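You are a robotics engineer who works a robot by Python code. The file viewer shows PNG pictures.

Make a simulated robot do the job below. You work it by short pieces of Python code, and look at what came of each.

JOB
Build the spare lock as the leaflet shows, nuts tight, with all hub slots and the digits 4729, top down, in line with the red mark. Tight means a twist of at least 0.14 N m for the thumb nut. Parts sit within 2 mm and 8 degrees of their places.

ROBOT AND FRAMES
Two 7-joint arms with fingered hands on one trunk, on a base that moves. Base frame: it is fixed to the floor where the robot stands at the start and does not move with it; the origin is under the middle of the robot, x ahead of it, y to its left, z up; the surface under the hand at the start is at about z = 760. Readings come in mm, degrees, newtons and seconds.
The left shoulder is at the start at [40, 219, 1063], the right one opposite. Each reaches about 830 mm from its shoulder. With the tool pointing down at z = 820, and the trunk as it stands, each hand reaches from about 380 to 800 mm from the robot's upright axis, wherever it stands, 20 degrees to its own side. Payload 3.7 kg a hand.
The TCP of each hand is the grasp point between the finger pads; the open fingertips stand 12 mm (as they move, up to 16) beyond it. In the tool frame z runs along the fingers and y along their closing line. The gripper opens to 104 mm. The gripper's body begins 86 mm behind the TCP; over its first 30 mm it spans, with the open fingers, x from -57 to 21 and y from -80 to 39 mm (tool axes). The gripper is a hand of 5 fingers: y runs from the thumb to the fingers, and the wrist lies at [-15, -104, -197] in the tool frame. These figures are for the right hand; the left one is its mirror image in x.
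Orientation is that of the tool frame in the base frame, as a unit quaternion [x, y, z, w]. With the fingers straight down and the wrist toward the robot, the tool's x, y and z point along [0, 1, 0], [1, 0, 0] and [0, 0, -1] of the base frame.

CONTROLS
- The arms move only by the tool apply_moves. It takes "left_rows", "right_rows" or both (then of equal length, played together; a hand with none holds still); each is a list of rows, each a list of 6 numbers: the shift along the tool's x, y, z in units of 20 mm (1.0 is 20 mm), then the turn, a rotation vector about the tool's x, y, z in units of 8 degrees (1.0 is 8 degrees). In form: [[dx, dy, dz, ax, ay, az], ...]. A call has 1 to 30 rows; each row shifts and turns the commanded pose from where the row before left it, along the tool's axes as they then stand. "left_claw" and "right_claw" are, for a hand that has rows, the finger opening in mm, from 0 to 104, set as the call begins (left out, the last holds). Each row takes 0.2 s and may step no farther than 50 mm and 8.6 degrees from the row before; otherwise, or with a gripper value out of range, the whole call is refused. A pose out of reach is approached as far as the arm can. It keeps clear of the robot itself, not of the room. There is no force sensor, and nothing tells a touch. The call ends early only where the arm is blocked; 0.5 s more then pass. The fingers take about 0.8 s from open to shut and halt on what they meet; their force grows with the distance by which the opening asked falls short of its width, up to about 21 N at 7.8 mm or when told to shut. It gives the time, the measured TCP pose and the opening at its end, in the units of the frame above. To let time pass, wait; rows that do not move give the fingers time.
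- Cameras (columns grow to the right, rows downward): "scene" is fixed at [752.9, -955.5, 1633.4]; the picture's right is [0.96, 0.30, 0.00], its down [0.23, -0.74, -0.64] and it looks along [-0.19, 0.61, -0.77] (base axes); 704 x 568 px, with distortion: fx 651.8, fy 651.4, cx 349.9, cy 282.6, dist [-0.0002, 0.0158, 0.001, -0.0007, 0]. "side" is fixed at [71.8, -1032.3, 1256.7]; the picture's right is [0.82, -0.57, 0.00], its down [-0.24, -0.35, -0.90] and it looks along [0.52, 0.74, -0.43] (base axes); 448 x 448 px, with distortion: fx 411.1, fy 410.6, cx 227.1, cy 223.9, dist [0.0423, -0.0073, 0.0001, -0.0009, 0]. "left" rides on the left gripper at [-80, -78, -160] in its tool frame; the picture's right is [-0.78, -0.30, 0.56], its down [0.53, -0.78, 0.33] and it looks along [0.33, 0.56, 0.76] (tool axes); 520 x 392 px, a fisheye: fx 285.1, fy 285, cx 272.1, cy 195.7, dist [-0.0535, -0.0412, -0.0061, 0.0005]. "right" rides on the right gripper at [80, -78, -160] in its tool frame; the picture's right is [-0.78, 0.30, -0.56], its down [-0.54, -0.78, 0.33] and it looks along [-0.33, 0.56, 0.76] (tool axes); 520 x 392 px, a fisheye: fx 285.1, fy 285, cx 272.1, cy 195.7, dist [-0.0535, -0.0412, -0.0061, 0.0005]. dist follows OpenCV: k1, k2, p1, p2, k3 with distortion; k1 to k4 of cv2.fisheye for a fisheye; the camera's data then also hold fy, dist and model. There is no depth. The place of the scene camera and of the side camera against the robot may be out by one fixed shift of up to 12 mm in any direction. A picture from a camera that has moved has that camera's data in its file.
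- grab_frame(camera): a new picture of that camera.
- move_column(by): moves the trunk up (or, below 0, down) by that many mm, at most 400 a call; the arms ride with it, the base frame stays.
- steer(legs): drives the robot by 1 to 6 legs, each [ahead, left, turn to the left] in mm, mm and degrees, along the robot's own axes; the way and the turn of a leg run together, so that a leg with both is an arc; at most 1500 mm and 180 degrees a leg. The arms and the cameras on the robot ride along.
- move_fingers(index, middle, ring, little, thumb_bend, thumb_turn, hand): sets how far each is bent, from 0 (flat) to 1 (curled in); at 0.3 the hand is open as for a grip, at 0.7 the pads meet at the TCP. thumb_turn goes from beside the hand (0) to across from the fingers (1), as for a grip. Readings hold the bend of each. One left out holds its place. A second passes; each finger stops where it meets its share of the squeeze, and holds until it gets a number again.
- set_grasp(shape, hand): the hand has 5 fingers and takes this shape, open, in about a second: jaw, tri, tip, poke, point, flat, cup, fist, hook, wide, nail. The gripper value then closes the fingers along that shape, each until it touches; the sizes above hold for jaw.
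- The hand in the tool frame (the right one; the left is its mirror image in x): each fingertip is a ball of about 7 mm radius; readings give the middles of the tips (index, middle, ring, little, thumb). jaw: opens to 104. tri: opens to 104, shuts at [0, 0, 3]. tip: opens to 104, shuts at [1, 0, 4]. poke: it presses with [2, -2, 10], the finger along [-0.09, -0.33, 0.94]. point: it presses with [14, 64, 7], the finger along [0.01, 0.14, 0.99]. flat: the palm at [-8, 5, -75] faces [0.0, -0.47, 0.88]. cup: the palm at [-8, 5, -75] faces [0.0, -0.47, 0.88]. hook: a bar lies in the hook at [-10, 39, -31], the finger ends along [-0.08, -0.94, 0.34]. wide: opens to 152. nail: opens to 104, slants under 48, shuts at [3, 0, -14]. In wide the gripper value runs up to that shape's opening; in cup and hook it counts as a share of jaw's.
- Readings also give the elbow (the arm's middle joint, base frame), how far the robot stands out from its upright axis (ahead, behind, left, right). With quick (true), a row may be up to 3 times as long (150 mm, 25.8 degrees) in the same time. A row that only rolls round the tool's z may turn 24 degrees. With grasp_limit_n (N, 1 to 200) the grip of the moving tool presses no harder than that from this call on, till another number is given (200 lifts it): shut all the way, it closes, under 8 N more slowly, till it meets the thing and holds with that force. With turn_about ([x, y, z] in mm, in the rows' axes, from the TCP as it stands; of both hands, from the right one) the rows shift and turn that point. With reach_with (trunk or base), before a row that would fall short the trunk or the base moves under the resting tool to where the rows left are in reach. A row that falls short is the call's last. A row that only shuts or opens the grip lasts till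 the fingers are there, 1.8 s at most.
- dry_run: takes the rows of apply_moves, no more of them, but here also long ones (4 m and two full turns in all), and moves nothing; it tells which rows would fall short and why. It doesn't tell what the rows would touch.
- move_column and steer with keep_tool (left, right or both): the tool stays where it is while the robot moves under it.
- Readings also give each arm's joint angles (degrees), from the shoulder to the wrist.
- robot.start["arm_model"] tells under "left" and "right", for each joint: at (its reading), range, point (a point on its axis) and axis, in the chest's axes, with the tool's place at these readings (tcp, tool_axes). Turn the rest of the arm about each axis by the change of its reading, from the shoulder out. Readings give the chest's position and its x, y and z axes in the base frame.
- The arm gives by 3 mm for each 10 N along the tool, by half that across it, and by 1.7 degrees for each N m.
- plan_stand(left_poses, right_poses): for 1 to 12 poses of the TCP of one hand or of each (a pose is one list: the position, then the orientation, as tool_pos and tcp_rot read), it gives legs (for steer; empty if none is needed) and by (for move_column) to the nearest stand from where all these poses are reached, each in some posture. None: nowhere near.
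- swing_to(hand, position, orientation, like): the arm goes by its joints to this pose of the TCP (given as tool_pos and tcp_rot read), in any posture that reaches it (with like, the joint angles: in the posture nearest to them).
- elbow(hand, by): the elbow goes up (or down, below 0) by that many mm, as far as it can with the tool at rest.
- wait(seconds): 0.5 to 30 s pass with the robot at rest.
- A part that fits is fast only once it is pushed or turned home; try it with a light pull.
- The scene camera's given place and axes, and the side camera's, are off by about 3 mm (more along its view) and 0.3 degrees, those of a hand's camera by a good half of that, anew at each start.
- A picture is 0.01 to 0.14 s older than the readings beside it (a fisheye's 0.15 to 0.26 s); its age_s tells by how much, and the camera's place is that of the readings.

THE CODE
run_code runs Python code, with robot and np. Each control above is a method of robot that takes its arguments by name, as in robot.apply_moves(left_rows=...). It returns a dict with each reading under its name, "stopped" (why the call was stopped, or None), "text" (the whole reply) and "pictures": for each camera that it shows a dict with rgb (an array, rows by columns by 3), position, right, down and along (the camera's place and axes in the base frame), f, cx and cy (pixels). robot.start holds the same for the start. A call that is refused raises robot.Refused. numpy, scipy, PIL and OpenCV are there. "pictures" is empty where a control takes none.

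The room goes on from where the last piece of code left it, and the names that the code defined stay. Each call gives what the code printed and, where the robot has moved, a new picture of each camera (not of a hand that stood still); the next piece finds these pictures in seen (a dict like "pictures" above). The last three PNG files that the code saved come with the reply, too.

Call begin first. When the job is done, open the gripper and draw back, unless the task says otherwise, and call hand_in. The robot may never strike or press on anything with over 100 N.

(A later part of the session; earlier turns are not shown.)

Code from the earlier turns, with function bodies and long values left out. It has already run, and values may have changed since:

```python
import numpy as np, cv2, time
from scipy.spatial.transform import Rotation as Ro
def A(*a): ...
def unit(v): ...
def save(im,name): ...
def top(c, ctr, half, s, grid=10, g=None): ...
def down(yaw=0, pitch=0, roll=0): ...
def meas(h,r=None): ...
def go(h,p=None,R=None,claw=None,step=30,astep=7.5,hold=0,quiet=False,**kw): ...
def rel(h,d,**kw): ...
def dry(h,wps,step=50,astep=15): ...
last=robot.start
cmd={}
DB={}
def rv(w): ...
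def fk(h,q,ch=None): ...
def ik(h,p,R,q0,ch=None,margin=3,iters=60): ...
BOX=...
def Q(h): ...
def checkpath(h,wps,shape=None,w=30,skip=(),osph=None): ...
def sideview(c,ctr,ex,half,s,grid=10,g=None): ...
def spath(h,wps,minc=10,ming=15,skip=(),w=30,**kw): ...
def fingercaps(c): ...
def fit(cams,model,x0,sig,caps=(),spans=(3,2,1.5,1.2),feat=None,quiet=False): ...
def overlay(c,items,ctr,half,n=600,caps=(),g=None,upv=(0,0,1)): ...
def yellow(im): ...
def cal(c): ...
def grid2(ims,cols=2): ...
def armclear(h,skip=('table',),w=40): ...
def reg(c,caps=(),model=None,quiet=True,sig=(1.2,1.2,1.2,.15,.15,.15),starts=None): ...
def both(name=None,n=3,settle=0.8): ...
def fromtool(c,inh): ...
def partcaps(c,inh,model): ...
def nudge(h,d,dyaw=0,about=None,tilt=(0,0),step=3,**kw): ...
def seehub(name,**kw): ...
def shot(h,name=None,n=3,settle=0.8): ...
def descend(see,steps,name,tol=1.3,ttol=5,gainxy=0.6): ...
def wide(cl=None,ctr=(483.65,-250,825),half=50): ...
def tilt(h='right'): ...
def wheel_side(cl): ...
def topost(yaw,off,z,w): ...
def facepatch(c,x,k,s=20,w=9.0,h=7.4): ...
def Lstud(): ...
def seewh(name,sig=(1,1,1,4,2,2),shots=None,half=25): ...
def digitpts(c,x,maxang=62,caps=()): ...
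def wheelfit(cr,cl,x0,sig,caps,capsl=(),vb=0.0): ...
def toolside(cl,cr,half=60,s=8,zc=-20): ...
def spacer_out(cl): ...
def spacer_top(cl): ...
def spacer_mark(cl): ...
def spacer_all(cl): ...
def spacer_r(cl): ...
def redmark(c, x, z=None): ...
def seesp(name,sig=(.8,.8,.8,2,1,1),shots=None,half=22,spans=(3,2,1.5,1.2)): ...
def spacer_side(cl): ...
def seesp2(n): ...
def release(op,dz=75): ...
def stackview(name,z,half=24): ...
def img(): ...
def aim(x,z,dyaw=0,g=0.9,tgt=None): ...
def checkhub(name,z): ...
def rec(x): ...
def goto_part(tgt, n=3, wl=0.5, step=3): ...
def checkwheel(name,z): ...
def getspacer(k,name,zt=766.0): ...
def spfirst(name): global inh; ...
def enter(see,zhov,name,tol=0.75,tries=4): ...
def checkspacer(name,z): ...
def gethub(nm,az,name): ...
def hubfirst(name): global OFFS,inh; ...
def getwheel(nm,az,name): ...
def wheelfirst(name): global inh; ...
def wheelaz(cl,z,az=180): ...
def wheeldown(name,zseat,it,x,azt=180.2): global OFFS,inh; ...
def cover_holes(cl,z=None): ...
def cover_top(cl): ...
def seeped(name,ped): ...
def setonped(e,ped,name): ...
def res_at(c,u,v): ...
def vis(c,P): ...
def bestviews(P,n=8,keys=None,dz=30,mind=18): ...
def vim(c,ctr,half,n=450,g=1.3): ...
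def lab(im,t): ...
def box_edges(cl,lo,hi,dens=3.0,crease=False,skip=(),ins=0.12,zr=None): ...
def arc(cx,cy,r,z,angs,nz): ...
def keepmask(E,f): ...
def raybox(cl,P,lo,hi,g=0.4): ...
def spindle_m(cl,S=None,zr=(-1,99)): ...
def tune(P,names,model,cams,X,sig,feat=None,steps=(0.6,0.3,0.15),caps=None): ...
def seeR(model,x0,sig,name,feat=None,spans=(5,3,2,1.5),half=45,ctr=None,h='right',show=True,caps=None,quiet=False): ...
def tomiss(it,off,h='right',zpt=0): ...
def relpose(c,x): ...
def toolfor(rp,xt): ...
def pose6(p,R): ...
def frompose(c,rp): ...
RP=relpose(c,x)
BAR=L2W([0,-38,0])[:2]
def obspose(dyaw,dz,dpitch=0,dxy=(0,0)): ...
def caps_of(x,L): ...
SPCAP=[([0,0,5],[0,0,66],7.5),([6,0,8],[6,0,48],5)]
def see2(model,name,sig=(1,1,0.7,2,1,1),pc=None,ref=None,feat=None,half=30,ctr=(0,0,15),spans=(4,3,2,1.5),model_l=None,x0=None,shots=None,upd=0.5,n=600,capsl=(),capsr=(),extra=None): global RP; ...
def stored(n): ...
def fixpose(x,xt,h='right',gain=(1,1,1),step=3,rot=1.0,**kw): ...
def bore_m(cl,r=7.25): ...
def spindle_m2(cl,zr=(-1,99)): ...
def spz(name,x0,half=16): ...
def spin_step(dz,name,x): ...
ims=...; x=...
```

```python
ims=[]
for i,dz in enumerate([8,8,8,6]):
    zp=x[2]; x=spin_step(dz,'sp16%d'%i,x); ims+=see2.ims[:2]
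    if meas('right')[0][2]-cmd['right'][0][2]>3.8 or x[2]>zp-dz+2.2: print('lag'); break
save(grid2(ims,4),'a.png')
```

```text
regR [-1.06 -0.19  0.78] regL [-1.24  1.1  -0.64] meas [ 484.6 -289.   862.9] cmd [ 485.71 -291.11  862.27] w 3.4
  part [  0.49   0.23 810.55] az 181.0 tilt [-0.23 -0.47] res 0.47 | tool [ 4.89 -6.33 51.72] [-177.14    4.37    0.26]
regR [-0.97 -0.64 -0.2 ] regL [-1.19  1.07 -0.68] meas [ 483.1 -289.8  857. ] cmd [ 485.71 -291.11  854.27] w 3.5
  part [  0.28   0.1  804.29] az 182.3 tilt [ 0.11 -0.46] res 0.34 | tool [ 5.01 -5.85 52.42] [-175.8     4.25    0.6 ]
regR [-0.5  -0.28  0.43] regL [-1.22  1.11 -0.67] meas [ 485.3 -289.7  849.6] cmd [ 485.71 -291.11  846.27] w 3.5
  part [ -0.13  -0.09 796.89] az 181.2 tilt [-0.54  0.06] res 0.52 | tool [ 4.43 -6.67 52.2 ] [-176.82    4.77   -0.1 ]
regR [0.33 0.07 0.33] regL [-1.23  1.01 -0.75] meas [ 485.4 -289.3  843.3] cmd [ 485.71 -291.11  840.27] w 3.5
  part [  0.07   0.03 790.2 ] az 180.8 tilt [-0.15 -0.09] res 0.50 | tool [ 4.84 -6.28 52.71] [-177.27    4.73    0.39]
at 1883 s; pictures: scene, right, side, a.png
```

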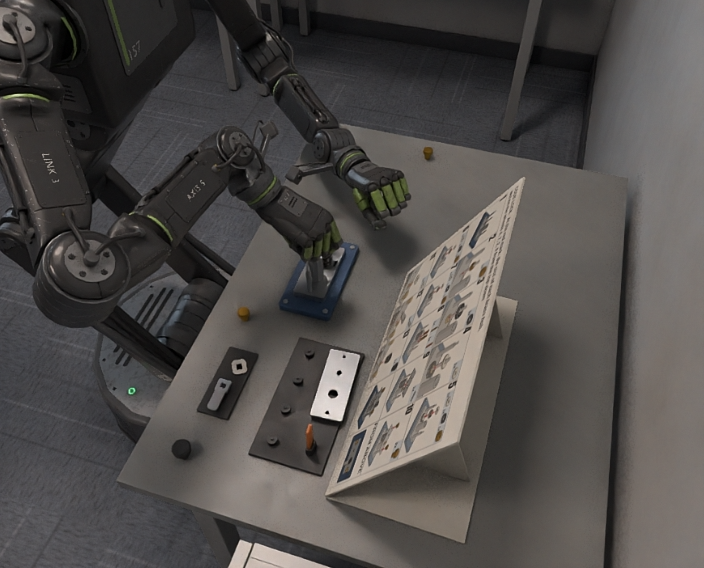

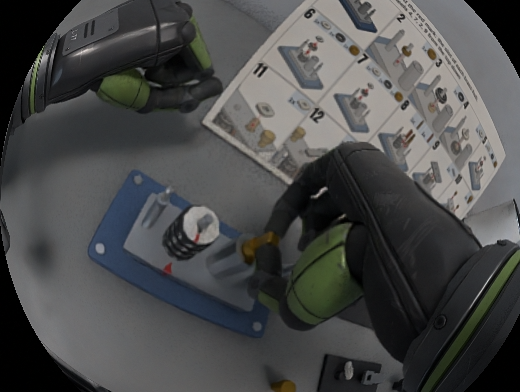

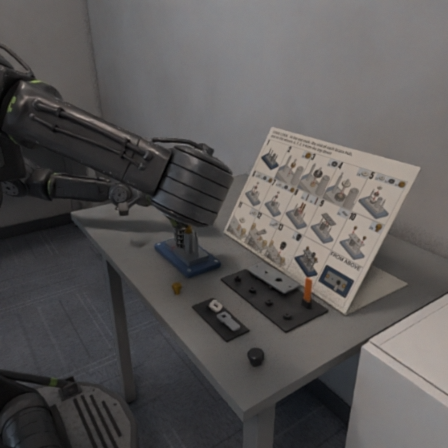

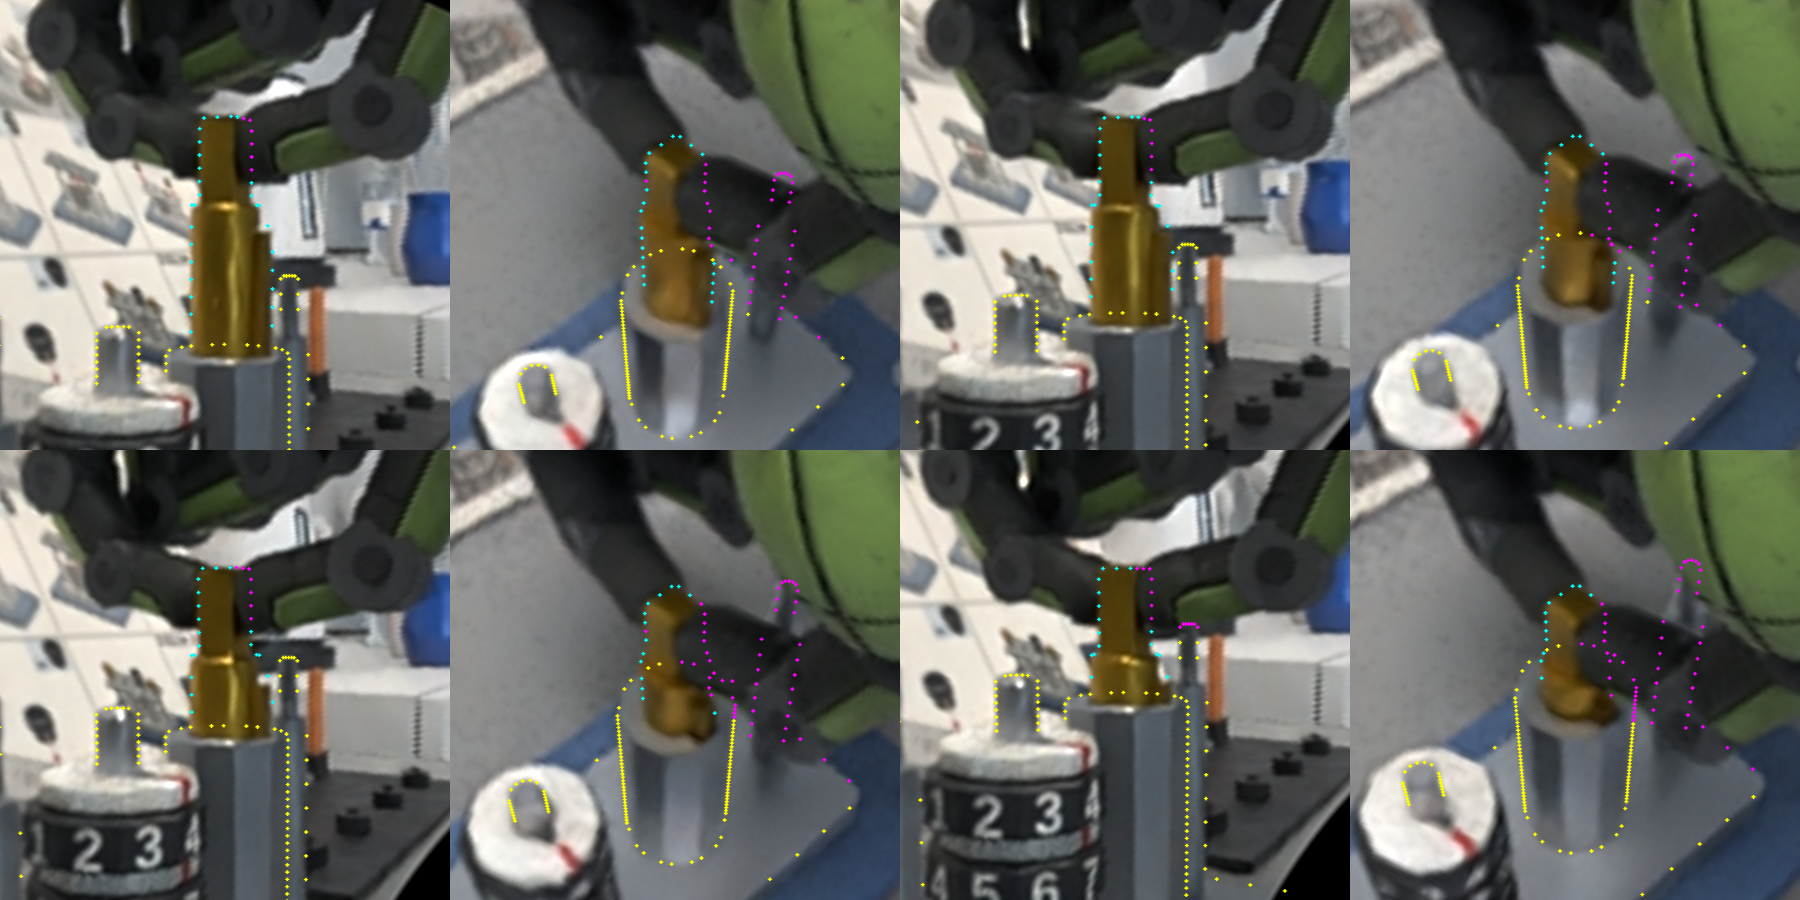

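```python
x=spin_step(4,'sp17',x)
go('right',claw=14,hold=3,quiet=True)
rel('right',(0,0,22),step=4,quiet=True); rel('right',(0,0,35),step=10,quiet=True)
cr,cl=both('sp18'); cr=reg(cr,caps=fingercaps(cr)); cl=reg(cl)
m=lambda c:spindle_m(c,zr=(51,99))
xsp=fit([cr,cl],m,A([*BAR,785.4,179.5,0,0]),(0.4,0.4,1.5,3,0.3,0.3),caps=fingercaps(cr))
d=unit(A([*(BAR-cl['position'][:2]),0])); ex_=A([d[1],-d[0],0])
save(np.hstack([overlay(cl,[(m,xsp)],A([*BAR,843]),22,600),overlay(cr,[(m,xsp)],A([*BAR,843]),22,600),sideview(cl,A([*BAR,845]),ex_,20,15,grid=5)]),'a.png')
```

```text
regR [ 0.03 -0.1  -0.76] regL [-1.26  1.12 -0.67] meas [ 485.2 -289.1  838.6] cmd [ 485.71 -291.11  836.27] w 3.5
  part [ -0.02  -0.07 785.89] az 181.5 tilt [ 0.14 -0.24] res 0.34 | tool [ 4.73 -5.77 53.55] [-176.48    4.56    0.62]
fit [ 483.45 -284.99  785.43  180.26   -0.02    0.07] sd [0.26 0.28 0.12 2.21 0.23 0.23] res 0.40 n [16, 18]
at 1891 s; pictures: scene, right, side, a.png
```

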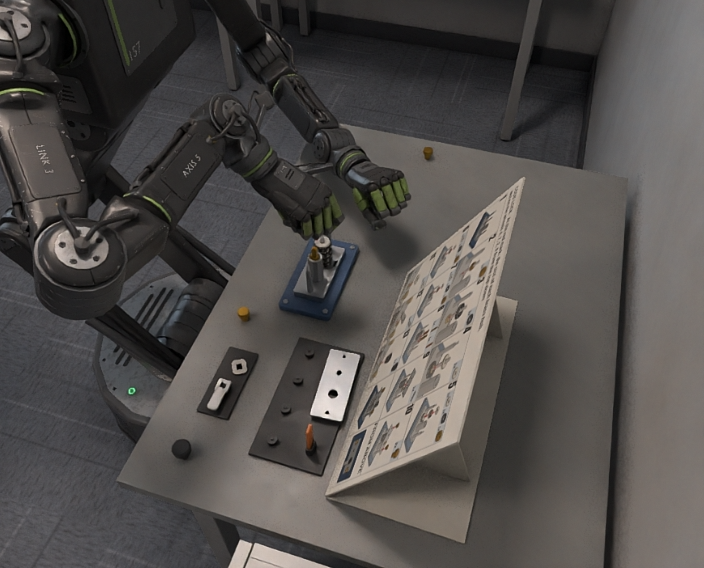

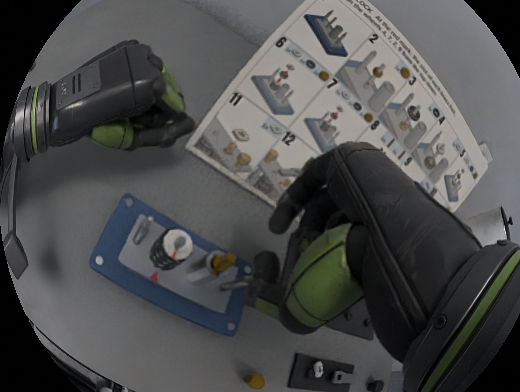

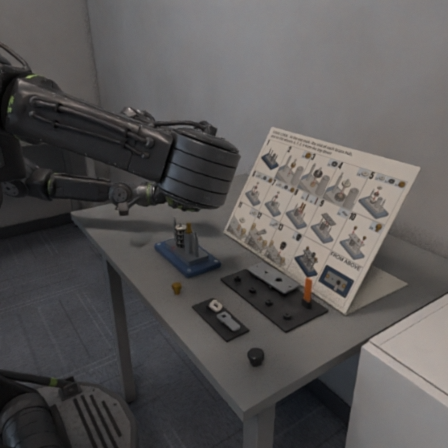

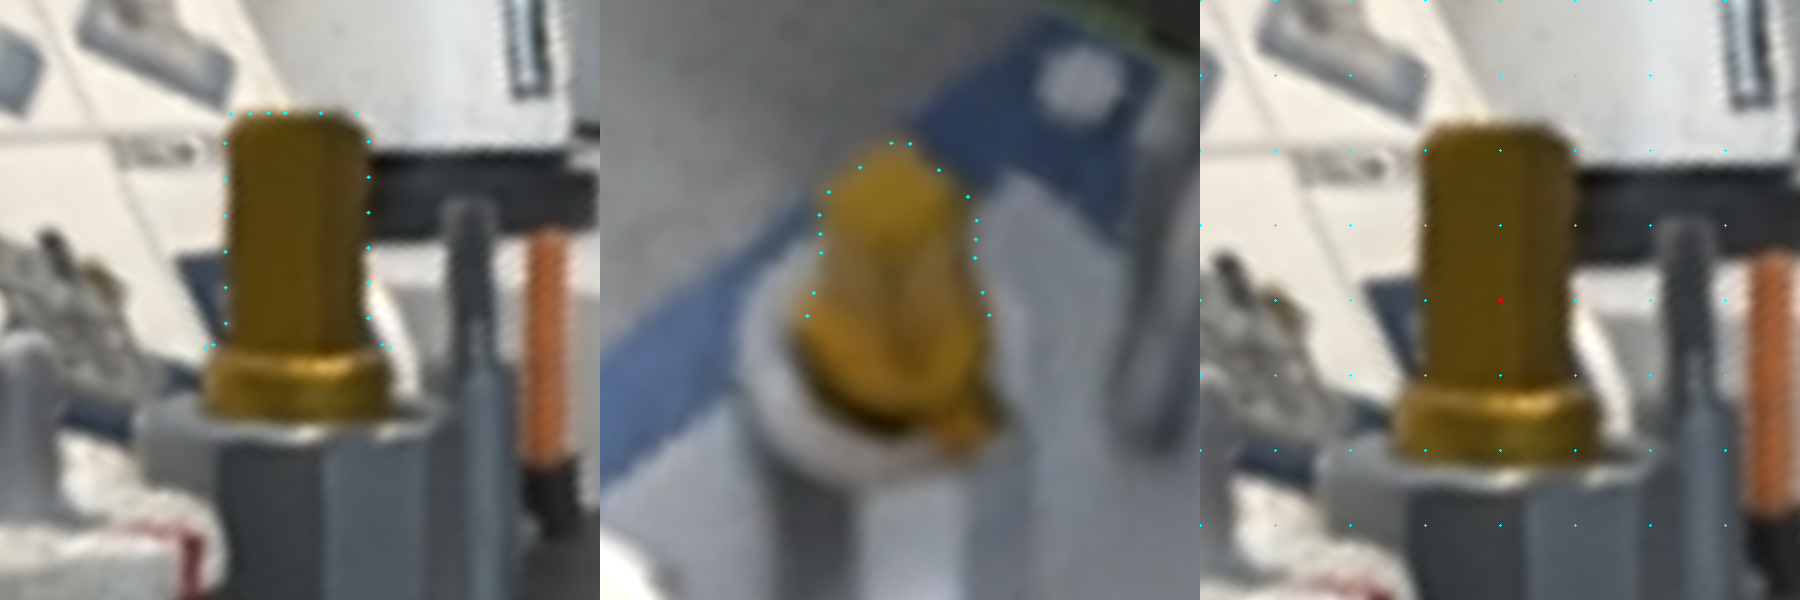

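```python
def orange(im): return np.clip(im[...,0]-im[...,2],0,None)+20
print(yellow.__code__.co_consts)
SG_={'t':1.5,'w':6.5,'L':56.,'z0':10.}
def spring_m(cl,zr=None):
    return box_edges(cl,[-SG_['t'],-SG_['w'],0],[SG_['t'],SG_['w'],SG_['L']],dens=3.5,zr=zr)
B=bestviews([568,-573,800],8,mind=10,dz=28)
print([(k,round(d)) for d,k,u in B])
ims=[]
for d,k,u in B[:4]:
    c=cal(DB[k]); 
    ims.append(lab(overlay(c,[(spring_m,A([568,-573,770,0,0,0.]))],A([568,-573,797]),40,450),k))
SL=A([504.7,-247.2,785.4])
B2=bestviews(SL,40,mind=8,dz=8)
B2=[b for b in B2 if b[2][2]>0.75 and (b[2][0]>-0.3 or abs(b[2][1])>0.35)][:8]
for d,k,u in B2:
    c=cal(DB[k])
    ims.append(lab(top(c,SL,15,15,grid=5),'%s az%.0f el%.0f'%(k,np.degrees(np.arctan2(u[1],u[0]))%360,np.degrees(np.arcsin(u[2])))))
save(grid2([np.asarray(i,np.uint8) for i in ims],4),'a.png')
```

```text
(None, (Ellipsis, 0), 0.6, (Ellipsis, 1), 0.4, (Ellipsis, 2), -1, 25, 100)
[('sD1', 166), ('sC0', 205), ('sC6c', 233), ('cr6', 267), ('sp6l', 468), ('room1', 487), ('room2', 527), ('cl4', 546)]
at 1891 s; pictures: a.png
```

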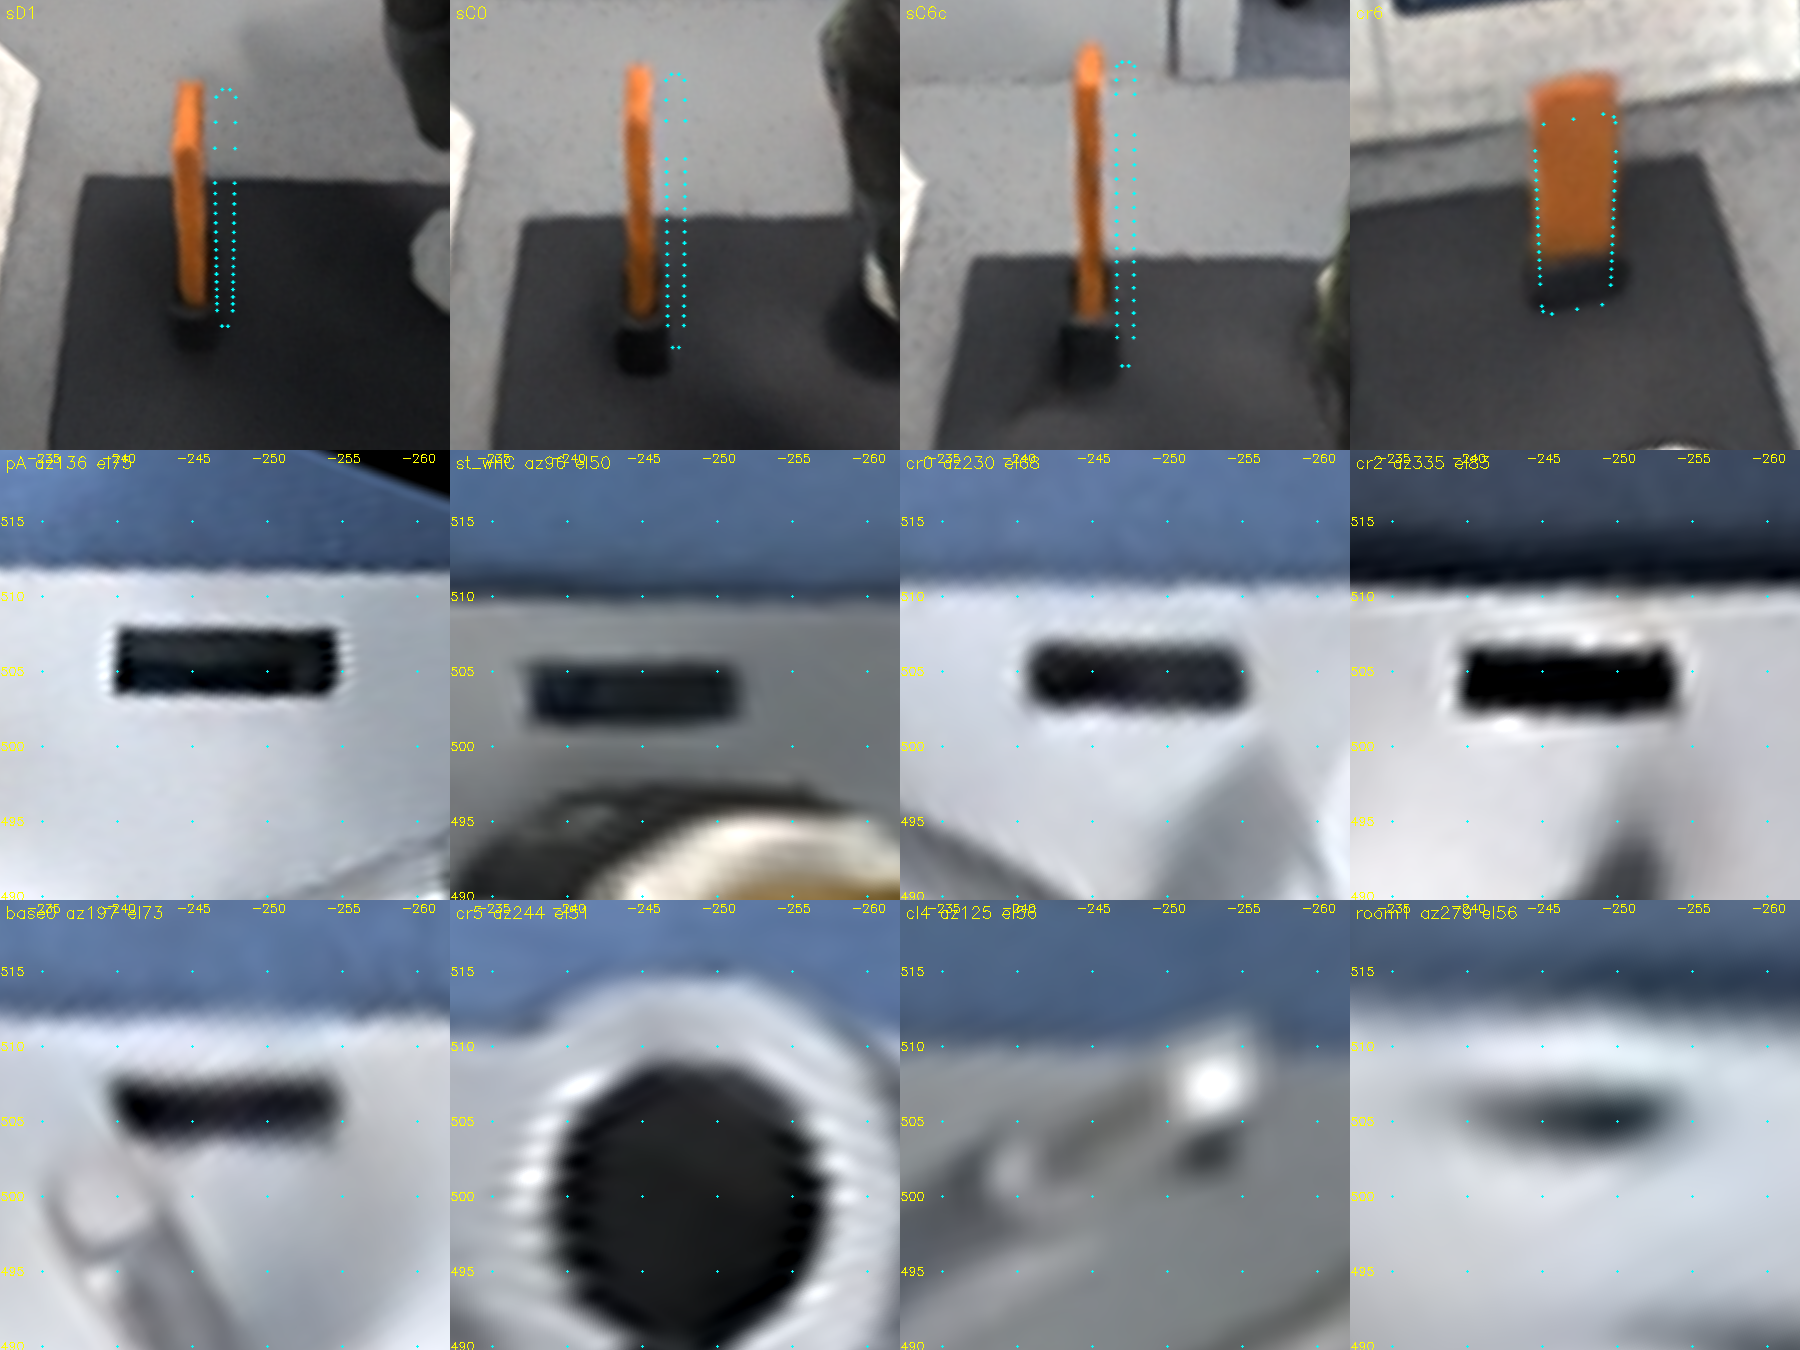

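```python
SG_.update(t=1.6,w=6.7,L=56.)
keys=['sD1','sC0','sC6c','cr6']
cams={k:cal(DB[k]) for k in keys}
ms=lambda c:spring_m(c,zr=(10,99))
xg=fit(list(cams.values()),ms,A([574,-573,770,0,0,0.]),(2,3,3,3,1.5,1.5),feat=orange,spans=(6,4,3,2,1.5))
X2={k:xg.copy() for k in keys}
for k in keys: X2[k]=fit([cams[k]],ms,xg,(1,1,0.5,1,0.5,0.5),feat=orange)
ims=[lab(overlay(cams[k],[(spring_m,X2[k])],xg[:3]+[0,0,28],40,450),k) for k in keys]
for k in keys[2:]:
    c=cams[k]; d=unit(A([*(xg[:2]-c['position'][:2]),0])); 
    ims.append(sideview(c,A([xg[0],xg[1],795]),A([0,-1.,0]) if k=='cr6' else A([-1.,0,0]),37.5,6,grid=5))
c=reg(cal(DB['sp18l']))
d=unit(A([*(xg[:2]-c['position'][:2]),0])); ims.append(sideview(c,A([xg[0],xg[1],795]),A([d[1],-d[0],0]),37.5,6,grid=5))
save(grid2([np.asarray(i,np.uint8) for i in ims],4),'a.png')
```

```text
fit [ 574.26 -574.15  772.24   -2.54   -0.03   -0.25] sd [0.13 0.27 0.25 0.33 0.44 0.18] res 0.44 n [29, 31, 31, 31]
fit [ 573.98 -572.86  771.96   -2.73   -0.32   -0.17] sd [0.15 0.55 0.46 0.43 0.46 0.21] res 0.28 n [31]
fit [ 574.29 -572.92  771.86   -2.53   -0.28   -0.24] sd [0.2  0.64 0.44 0.52 0.47 0.27] res 0.28 n [31]
fit [ 574.31 -574.21  772.27   -2.47   -0.02   -0.17] sd [0.19 0.77 0.38 0.56 0.49 0.27] res 0.29 n [31]
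fit [ 574.3  -574.14  772.38   -2.34    0.02   -0.19] sd [0.56 0.24 0.47 0.97 0.33 0.45] res 0.39 n [31]
at 1891 s; pictures: a.png
```

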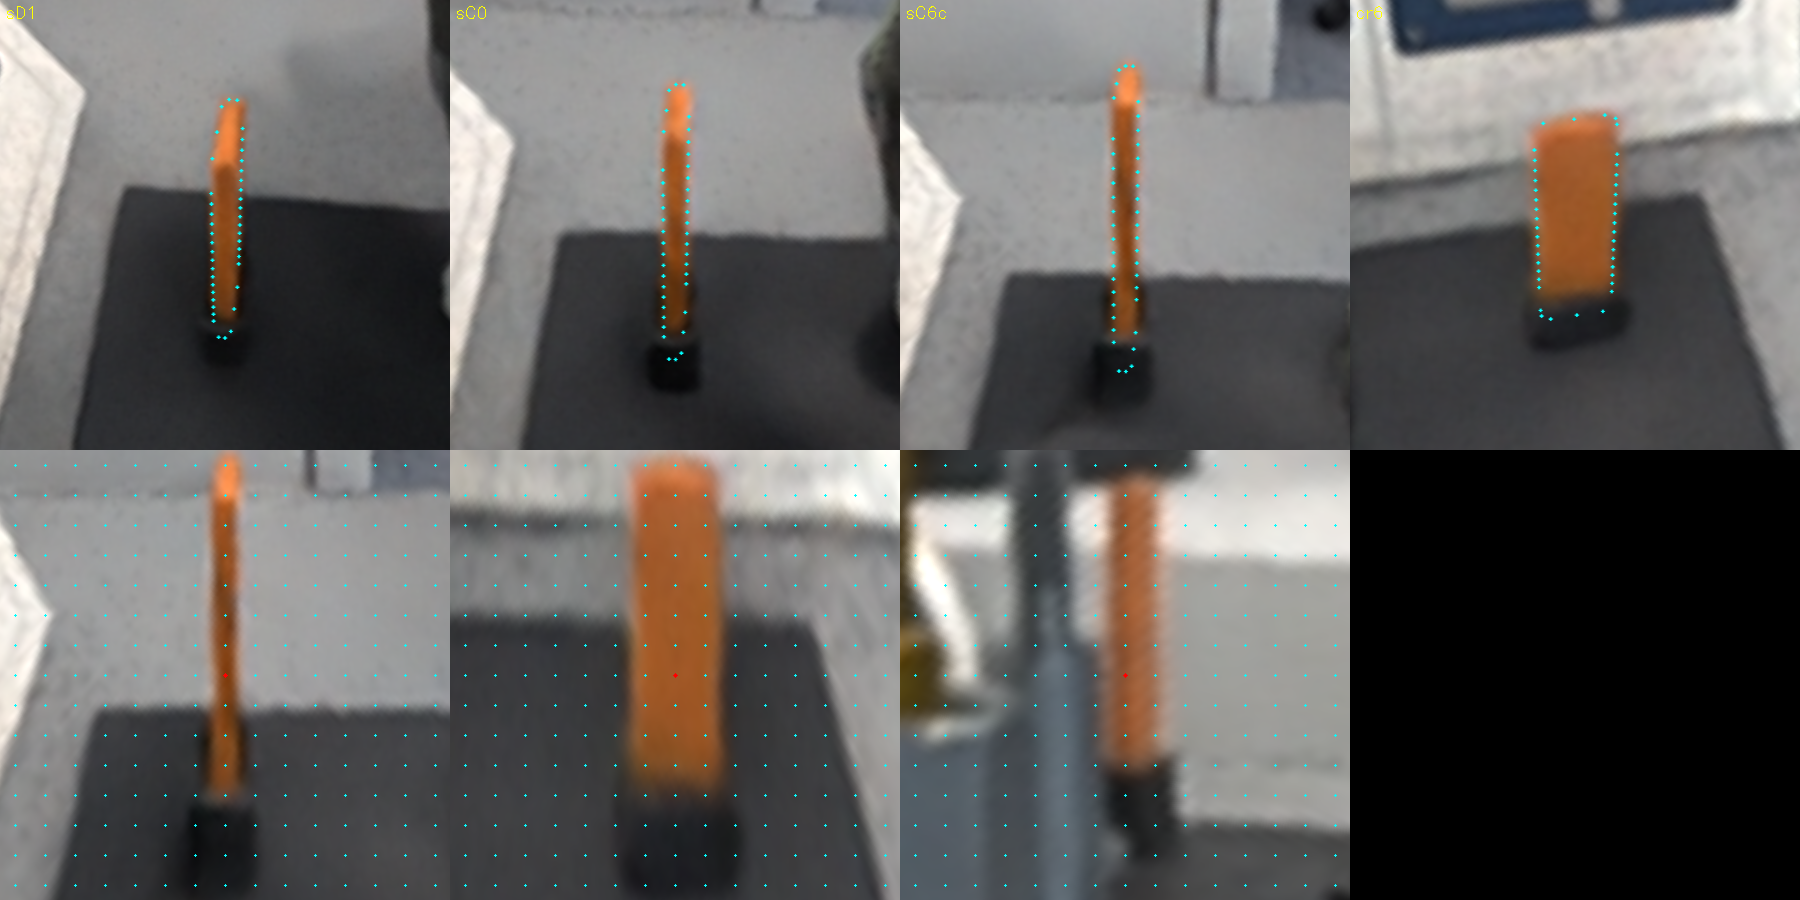

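```python
print(Q('right'),Q('left'))
print([ (j['range']) for j in (robot.start['arm_model']['right']['joints'] if 'joints' in robot.start['arm_model']['right'] else [])] or robot.start['arm_model']['right'].keys())
r_=ik('right',A([504.7,-247,850]),down(-90),Q('right')); print(r_)
def ikpath(h,wps,q=None,step=25,astep=8):
    q=Q(h) if q is None else A(q); p0,R0=fk(h,q)[:2]; worst=99;out=[]
    for p,R in wps:
        v=np.degrees(Ro.from_matrix(R@R0.T).as_rotvec()); n=int(max(1,np.ceil(np.linalg.norm(p-p0)/step),np.ceil(np.linalg.norm(v)/astep)))
        for t in np.linspace(0,1,n+1)[1:]:
            r=ik(h,p0+(p-p0)*t,rv(v*t)@R0,q); q=r[0]
        out.append(r); p0,R0=p,R
    return out
W=[(A([490,-300,920.]),down(-10)),(A([520,-400,920.]),down(-50)),(A([574,-574,900.]),down(-92)),(A([574,-574,812.]),down(-92)),(A([574,-574,900.]),down(-92)),(A([505,-247,905.]),down(-90.5)),(A([505,-247,818.]),down(-90.5))]
for r in ikpath('right',W): print([np.round(t,1) for t in r])
print(checkpath('right',W,w=20))
print(dry('right',W[:4]))
```

```text
[ 66.2  47.5 -88.6 135.4  25.4 -90.   89.3] [ 15.3  19.7 -46.8  89.8  43.1   6.3 -18.5]
dict_keys(['at', 'range', 'point', 'axis', 'slides', 'tcp', 'tool_axes'])
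None
Traceback (most recent call last):
  File "code245", line 13, in <module>
    for r in ikpath('right',W): print([np.round(t,1) for t in r])
             ~~~~~~^^^^^^^^^^^
  File "code245", line 9, in ikpath
    r=ik(h,p0+(p-p0)*t,rv(v*t)@R0,q); q=r[0]
  File "code17", line 16, in ik
    pp,RR,pts,axs=fk(h,q,ch)
                  ~~^^^^^^^^
  File "code17", line 11, in fk
    D=rod(a,np.radians(q[i]-m['at'][i])); R=D@R; t=p+D@(t-p)
                       ~^^^
IndexError: too many indices for array: array is 0-dimensional, but 1 were indexed
at 1891 s; pictures: none, as the robot has not moved
```

```python
RNG={h:A(robot.start['arm_model'][h]['range']) for h in ('left','right')}
print(RNG['right'].tolist())
def margin(h,q): return np.min(np.minimum(q-RNG[h][:,0],RNG[h][:,1]-q))
def iks(h,p,R,n=25,ch=None,seed=0):
    rg=np.random.default_rng(seed);S=[]
    for i in range(n):
        q0=Q(h) if i==0 else RNG[h][:,0]+rg.random(7)*(RNG[h][:,1]-RNG[h][:,0])
        q=ik(h,A(p),R,q0,ch=ch)
        if q is not None: S.append(q)
    S.sort(key=lambda q:-margin(h,q)); return S
import time;t=time.time()
for p in ([504.7,-247,820],[504.7,-247,890],[574,-574,812],[574,-574,890]):
    for yaw in (-90,90):
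        S=iks('right',p,down(yaw),n=14)
        print(p,yaw,len(S),[(np.round(q).tolist(),round(margin('right',q))) for q in S[:2]])
print(time.time()-t)
print(last['chest position'],last['robot x, y, heading'])
```

```text
[[-66.0, 170.0], [-23.0, 147.0], [-147.0, 147.0], [2.0, 144.0], [-164.0, 164.0], [-115.0, 115.0], [-172.0, 172.0]]
[504.7, -247, 820] -90 2 [([85.0, 9.0, -115.0, 90.0, -100.0, 101.0, -6.0], 14), ([80.0, 11.0, -108.0, 90.0, -106.0, 107.0, -8.0], 8)]
[504.7, -247, 820] 90 3 [([44.0, 39.0, -58.0, 98.0, 83.0, -67.0, -47.0], 46), ([85.0, 41.0, -114.0, 98.0, 114.0, -35.0, -53.0], 33)]
[504.7, -247, 890] -90 2 [([92.0, 11.0, -110.0, 95.0, -94.0, 107.0, -7.0], 8), ([88.0, 12.0, -105.0, 95.0, -98.0, 111.0, -7.0], 4)]
[504.7, -247, 890] 90 2 [([51.0, 41.0, -55.0, 104.0, 87.0, -73.0, -40.0], 40), ([87.0, 46.0, -104.0, 104.0, 110.0, -45.0, -45.0], 40)]
[574, -574, 812] -90 7 [([59.0, 51.0, -75.0, 84.0, 41.0, -98.0, 123.0], 17), ([96.0, 44.0, -136.0, 84.0, -110.0, 75.0, -41.0], 11)]
[574, -574, 812] 90 7 [([62.0, 50.0, -72.0, 40.0, -62.0, 85.0, 71.0], 30), ([71.0, 51.0, -95.0, 41.0, 134.0, -80.0, -112.0], 30)]
[574, -574, 890] -90 11 [([108.0, 47.0, -136.0, 91.0, -106.0, 82.0, -45.0], 11), ([44.0, -15.0, 38.0, 91.0, 114.0, 89.0, -138.0], 8)]
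[574, -574, 890] 90 7 [([79.0, 57.0, -91.0, 51.0, 129.0, -84.0, -103.0], 31), ([58.0, 52.0, -44.0, 51.0, -80.0, 98.0, 83.0], 17)]
5.05089545249939
[85.4, -150.8, 1182.7] [84.0, -149.9, -0.0]
at 1891 s; pictures: none, as the robot has not moved
```

```python
BOX['lock']=([455,-330,760],[512,-203,858])
BOX['spring']=([566,-585,760],[582,-563,830])
SG_.update(t=1.7,w=7.0,L=59.)
xg=A([574.2,-573.6,769.2,-2.0,0,0])
R=down(88); p=A([xg[0],xg[1],846])-R@A([3.5,-0.5,0])
W=[(A([486,-291,915.]),down(0)),(A([490,-400,915.]),down(45)),(A([540,-520,905.]),down(80)),(A([p[0],p[1],890.]),R),(p,R)]
ok=spath('right',W,w=22,step=18,skip=('table','spring'))
go('right',claw=22,hold=3,quiet=True)
print(Q('right'),armclear('right',skip=('table','spring')))
ms=lambda c:spring_m(c,zr=(13,99))
xg,it,c=seeR(ms,xg,(3,3,0.7,2,0.7,0.7),'g0',feat=orange,ctr=[0,0,40],half=40,spans=(8,5,3,2,1.5))
```

```text
clear 50 leaf, gap 99; every row is in reach
right at [ 576.5 -573.2  848.5] err [-1.22  0.02  2.5 ] [ 0.01  0.34 -0.29] w 14.1 t 1895.9
[  68.6   54.8  -79.1   47.9  122.4  -82.9 -102.3] (np.float64(54.43076480075008), 'leaf')
fit [ 574.55 -575.23  769.03   -2.5     0.15    0.07] sd [0.63 0.56 0.68 1.03 0.52 0.54] res 0.33 n [32]
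  in tool [ 1.13 -2.46 79.45] [-90.21  -0.14  -0.27] meas [ 576.4 -573.3  848.6] w 21.2
at 1898 s; pictures: scene, right, side, a.png
```

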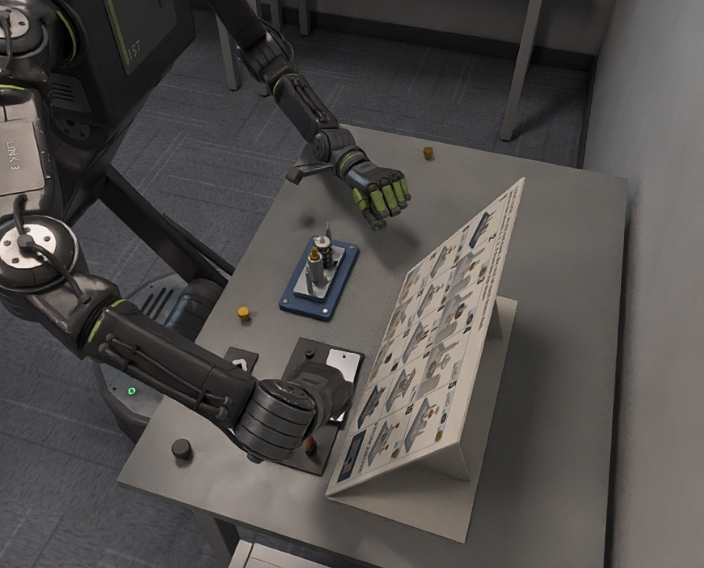

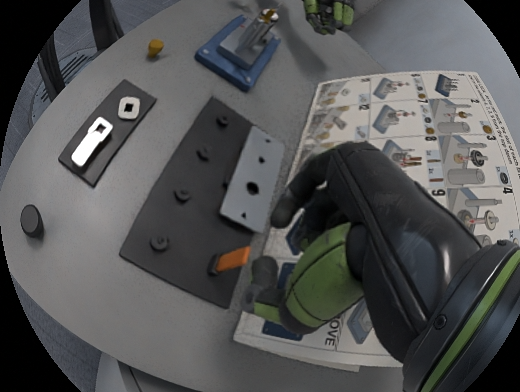

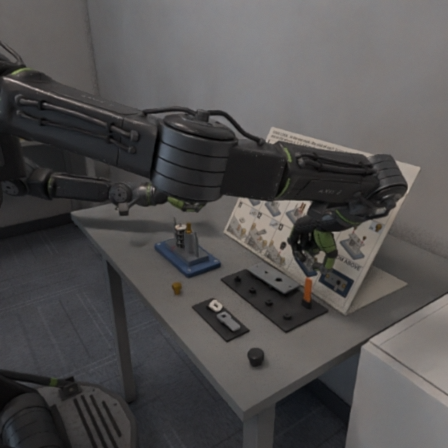

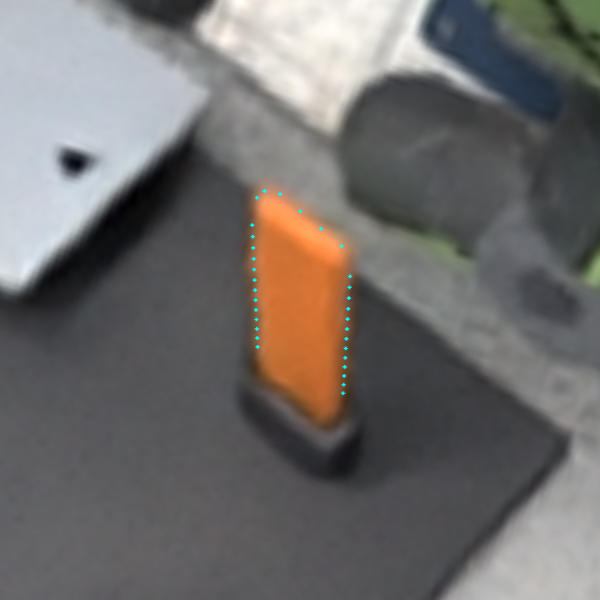

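```python
nudge('right',tomiss(it,(3.5,-0.5))*[1,1,0]+[0,0,-22],step=5)
xg,it,c=seeR(ms,xg,(2,2,0.7,2,0.5,0.5),'g1',feat=orange,ctr=[0,0,40],half=40)
i1=img()
cl=cal(shot('left','g1l'))
p,R=c['tool']; tips=[p+R@t for t in c['tips']]
def dots(im,v,pts,col=(255,255,0)):
    return im
i2=overlay(cl,[(ms,xg)],xg[:3]+[0,0,58],40,600,caps=())
save(np.hstack([i1,i2]),'a.png'); print(c['tips'][[0,4]])
```

```text
fit [ 574.59 -573.76  769.05   -2.17    0.2     0.23] sd [0.51 0.48 0.67 0.97 0.39 0.39] res 0.27 n [31]
  in tool [ 3.74 -0.21 58.82] [-89.92  -0.22  -0.1 ] meas [ 579.2 -574.2  828.1] w 21.2
[[  3.5  16.8 -13.7]
 [  3.5 -18.8 -15.4]]
at 1901 s; pictures: scene, right, side, a.png
```

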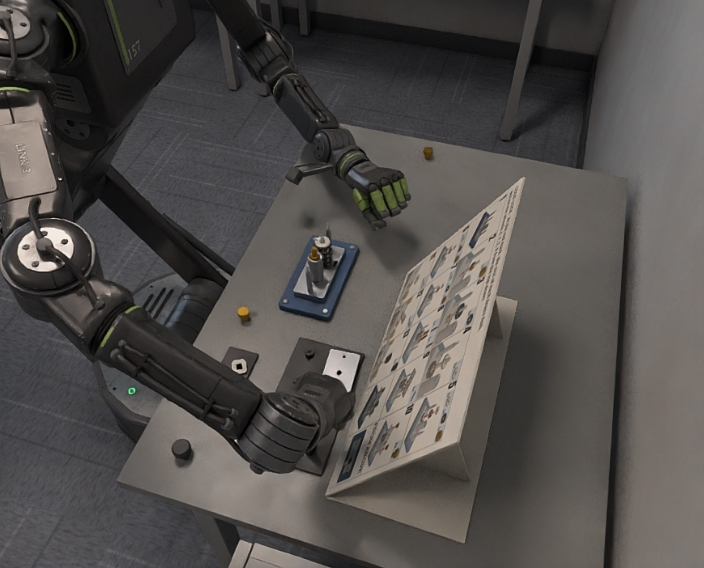

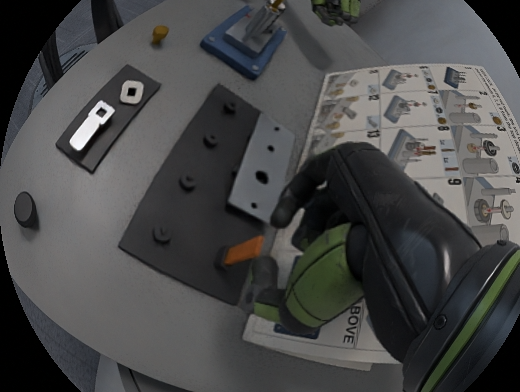

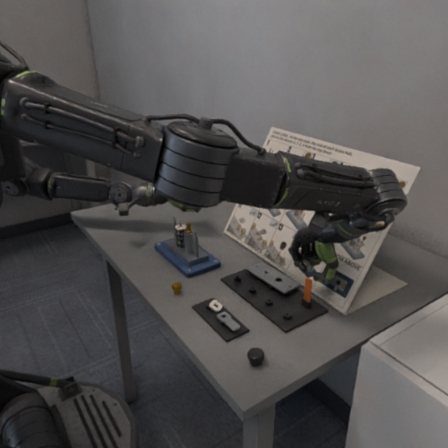

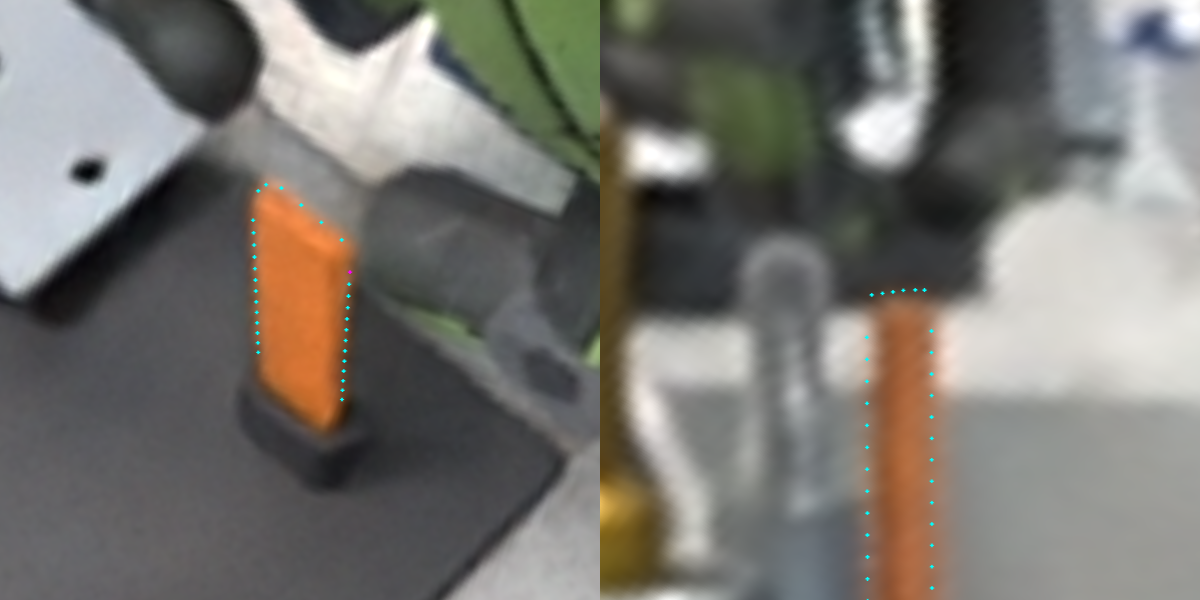

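```python
nudge('right',tomiss(it,(3.6,-0.8))*[1,1,0]+[0,0,-17.5],step=4)
go('right',claw=17.5,hold=3,quiet=True)
xg,it,c=seeR(ms,xg,(2,2,0.5,1.5,0.5,0.5),'g2',feat=orange,ctr=[0,0,50],half=28); print(c['tips'][[0,4]])
```

```text
fit [ 573.94 -575.63  768.94   -2.1     0.26    0.12] sd [0.49 0.45 0.48 1.05 0.4  0.4 ] res 0.37 n [24]
  in tool [ 3.7  -1.65 39.47] [-89.81  -0.29  -0.22] meas [ 578.2 -573.6  807.2] w 17.1
[[  3.2  16.3 -13.4]
 [  3.4 -15.8 -15.1]]
at 1904 s; pictures: scene, right, side, a.png
```

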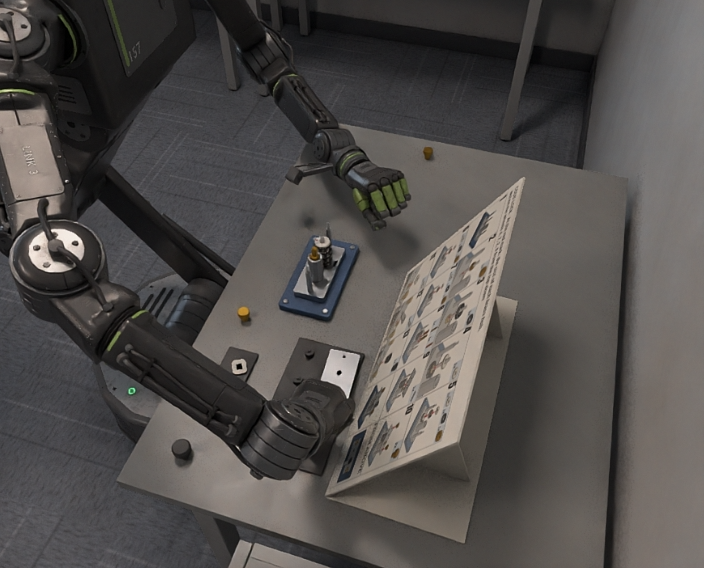

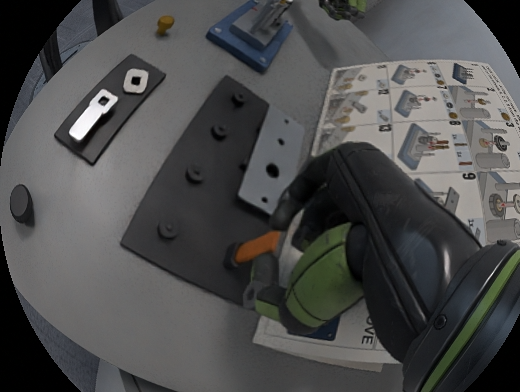

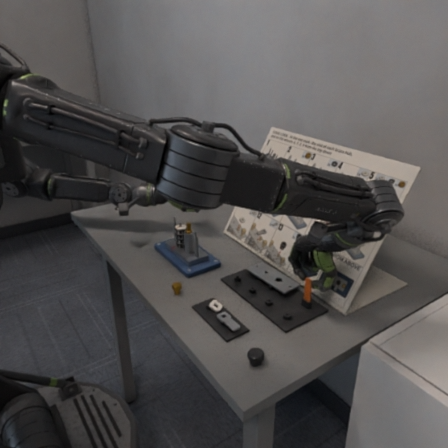

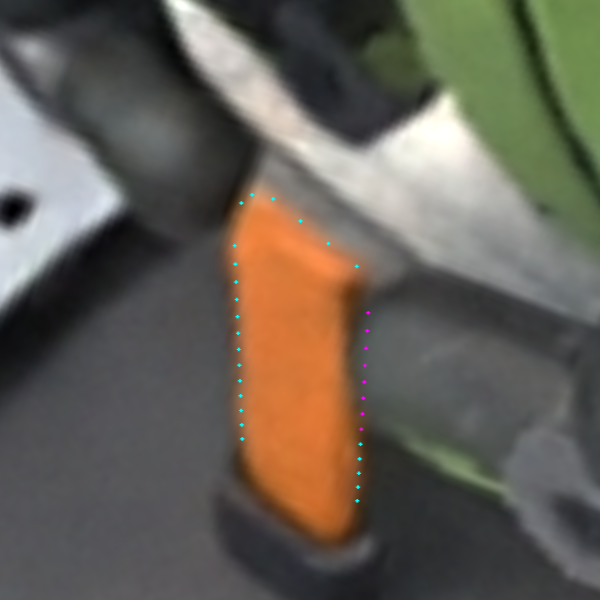

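```python
nudge('right',tomiss(it,(3.5,-0.4))*[1,1,0]+[0,0,1.3],step=2)
xg,it,c=seeR(ms,xg,(2,2,0.5,1.5,0.5,0.5),'g3',feat=orange,ctr=[0,0,50],half=28); i1=img()
if abs(it[0][0]-3.5)<0.9:
    go('right',claw=0,hold=4,quiet=True,grasp_limit_n=5)
    xg,it,c=seeR(ms,xg,(1,1,0.5,3,1.5,1.5),'g4',feat=orange,ctr=[0,0,50],half=28); print(c['tips'][[0,4]])
    save(np.hstack([i1,img()]),'a.png')
```

```text
fit [ 574.56 -574.76  768.97   -2.28    0.4     0.33] sd [0.48 0.44 0.48 0.99 0.4  0.4 ] res 0.24 n [25]
  in tool [ 3.84 -0.23 41.84] [-90.03  -0.39   0.04] meas [ 578.  -574.9  810.2] w 17.1
fit [ 574.41 -575.1   768.84   -2.94    1.4     0.04] sd [0.63 0.59 0.49 1.28 0.67 0.67] res 0.33 n [25]
  in tool [ 3.88 -0.58 41.87] [-90.69  -1.4   -0.21] meas [ 577.9 -574.9  810.1] w 9.7
[[  4.2  11.8 -13.7]
 [  2.6 -13.5 -14.9]]
at 1908 s; pictures: scene, right, side, a.png
```

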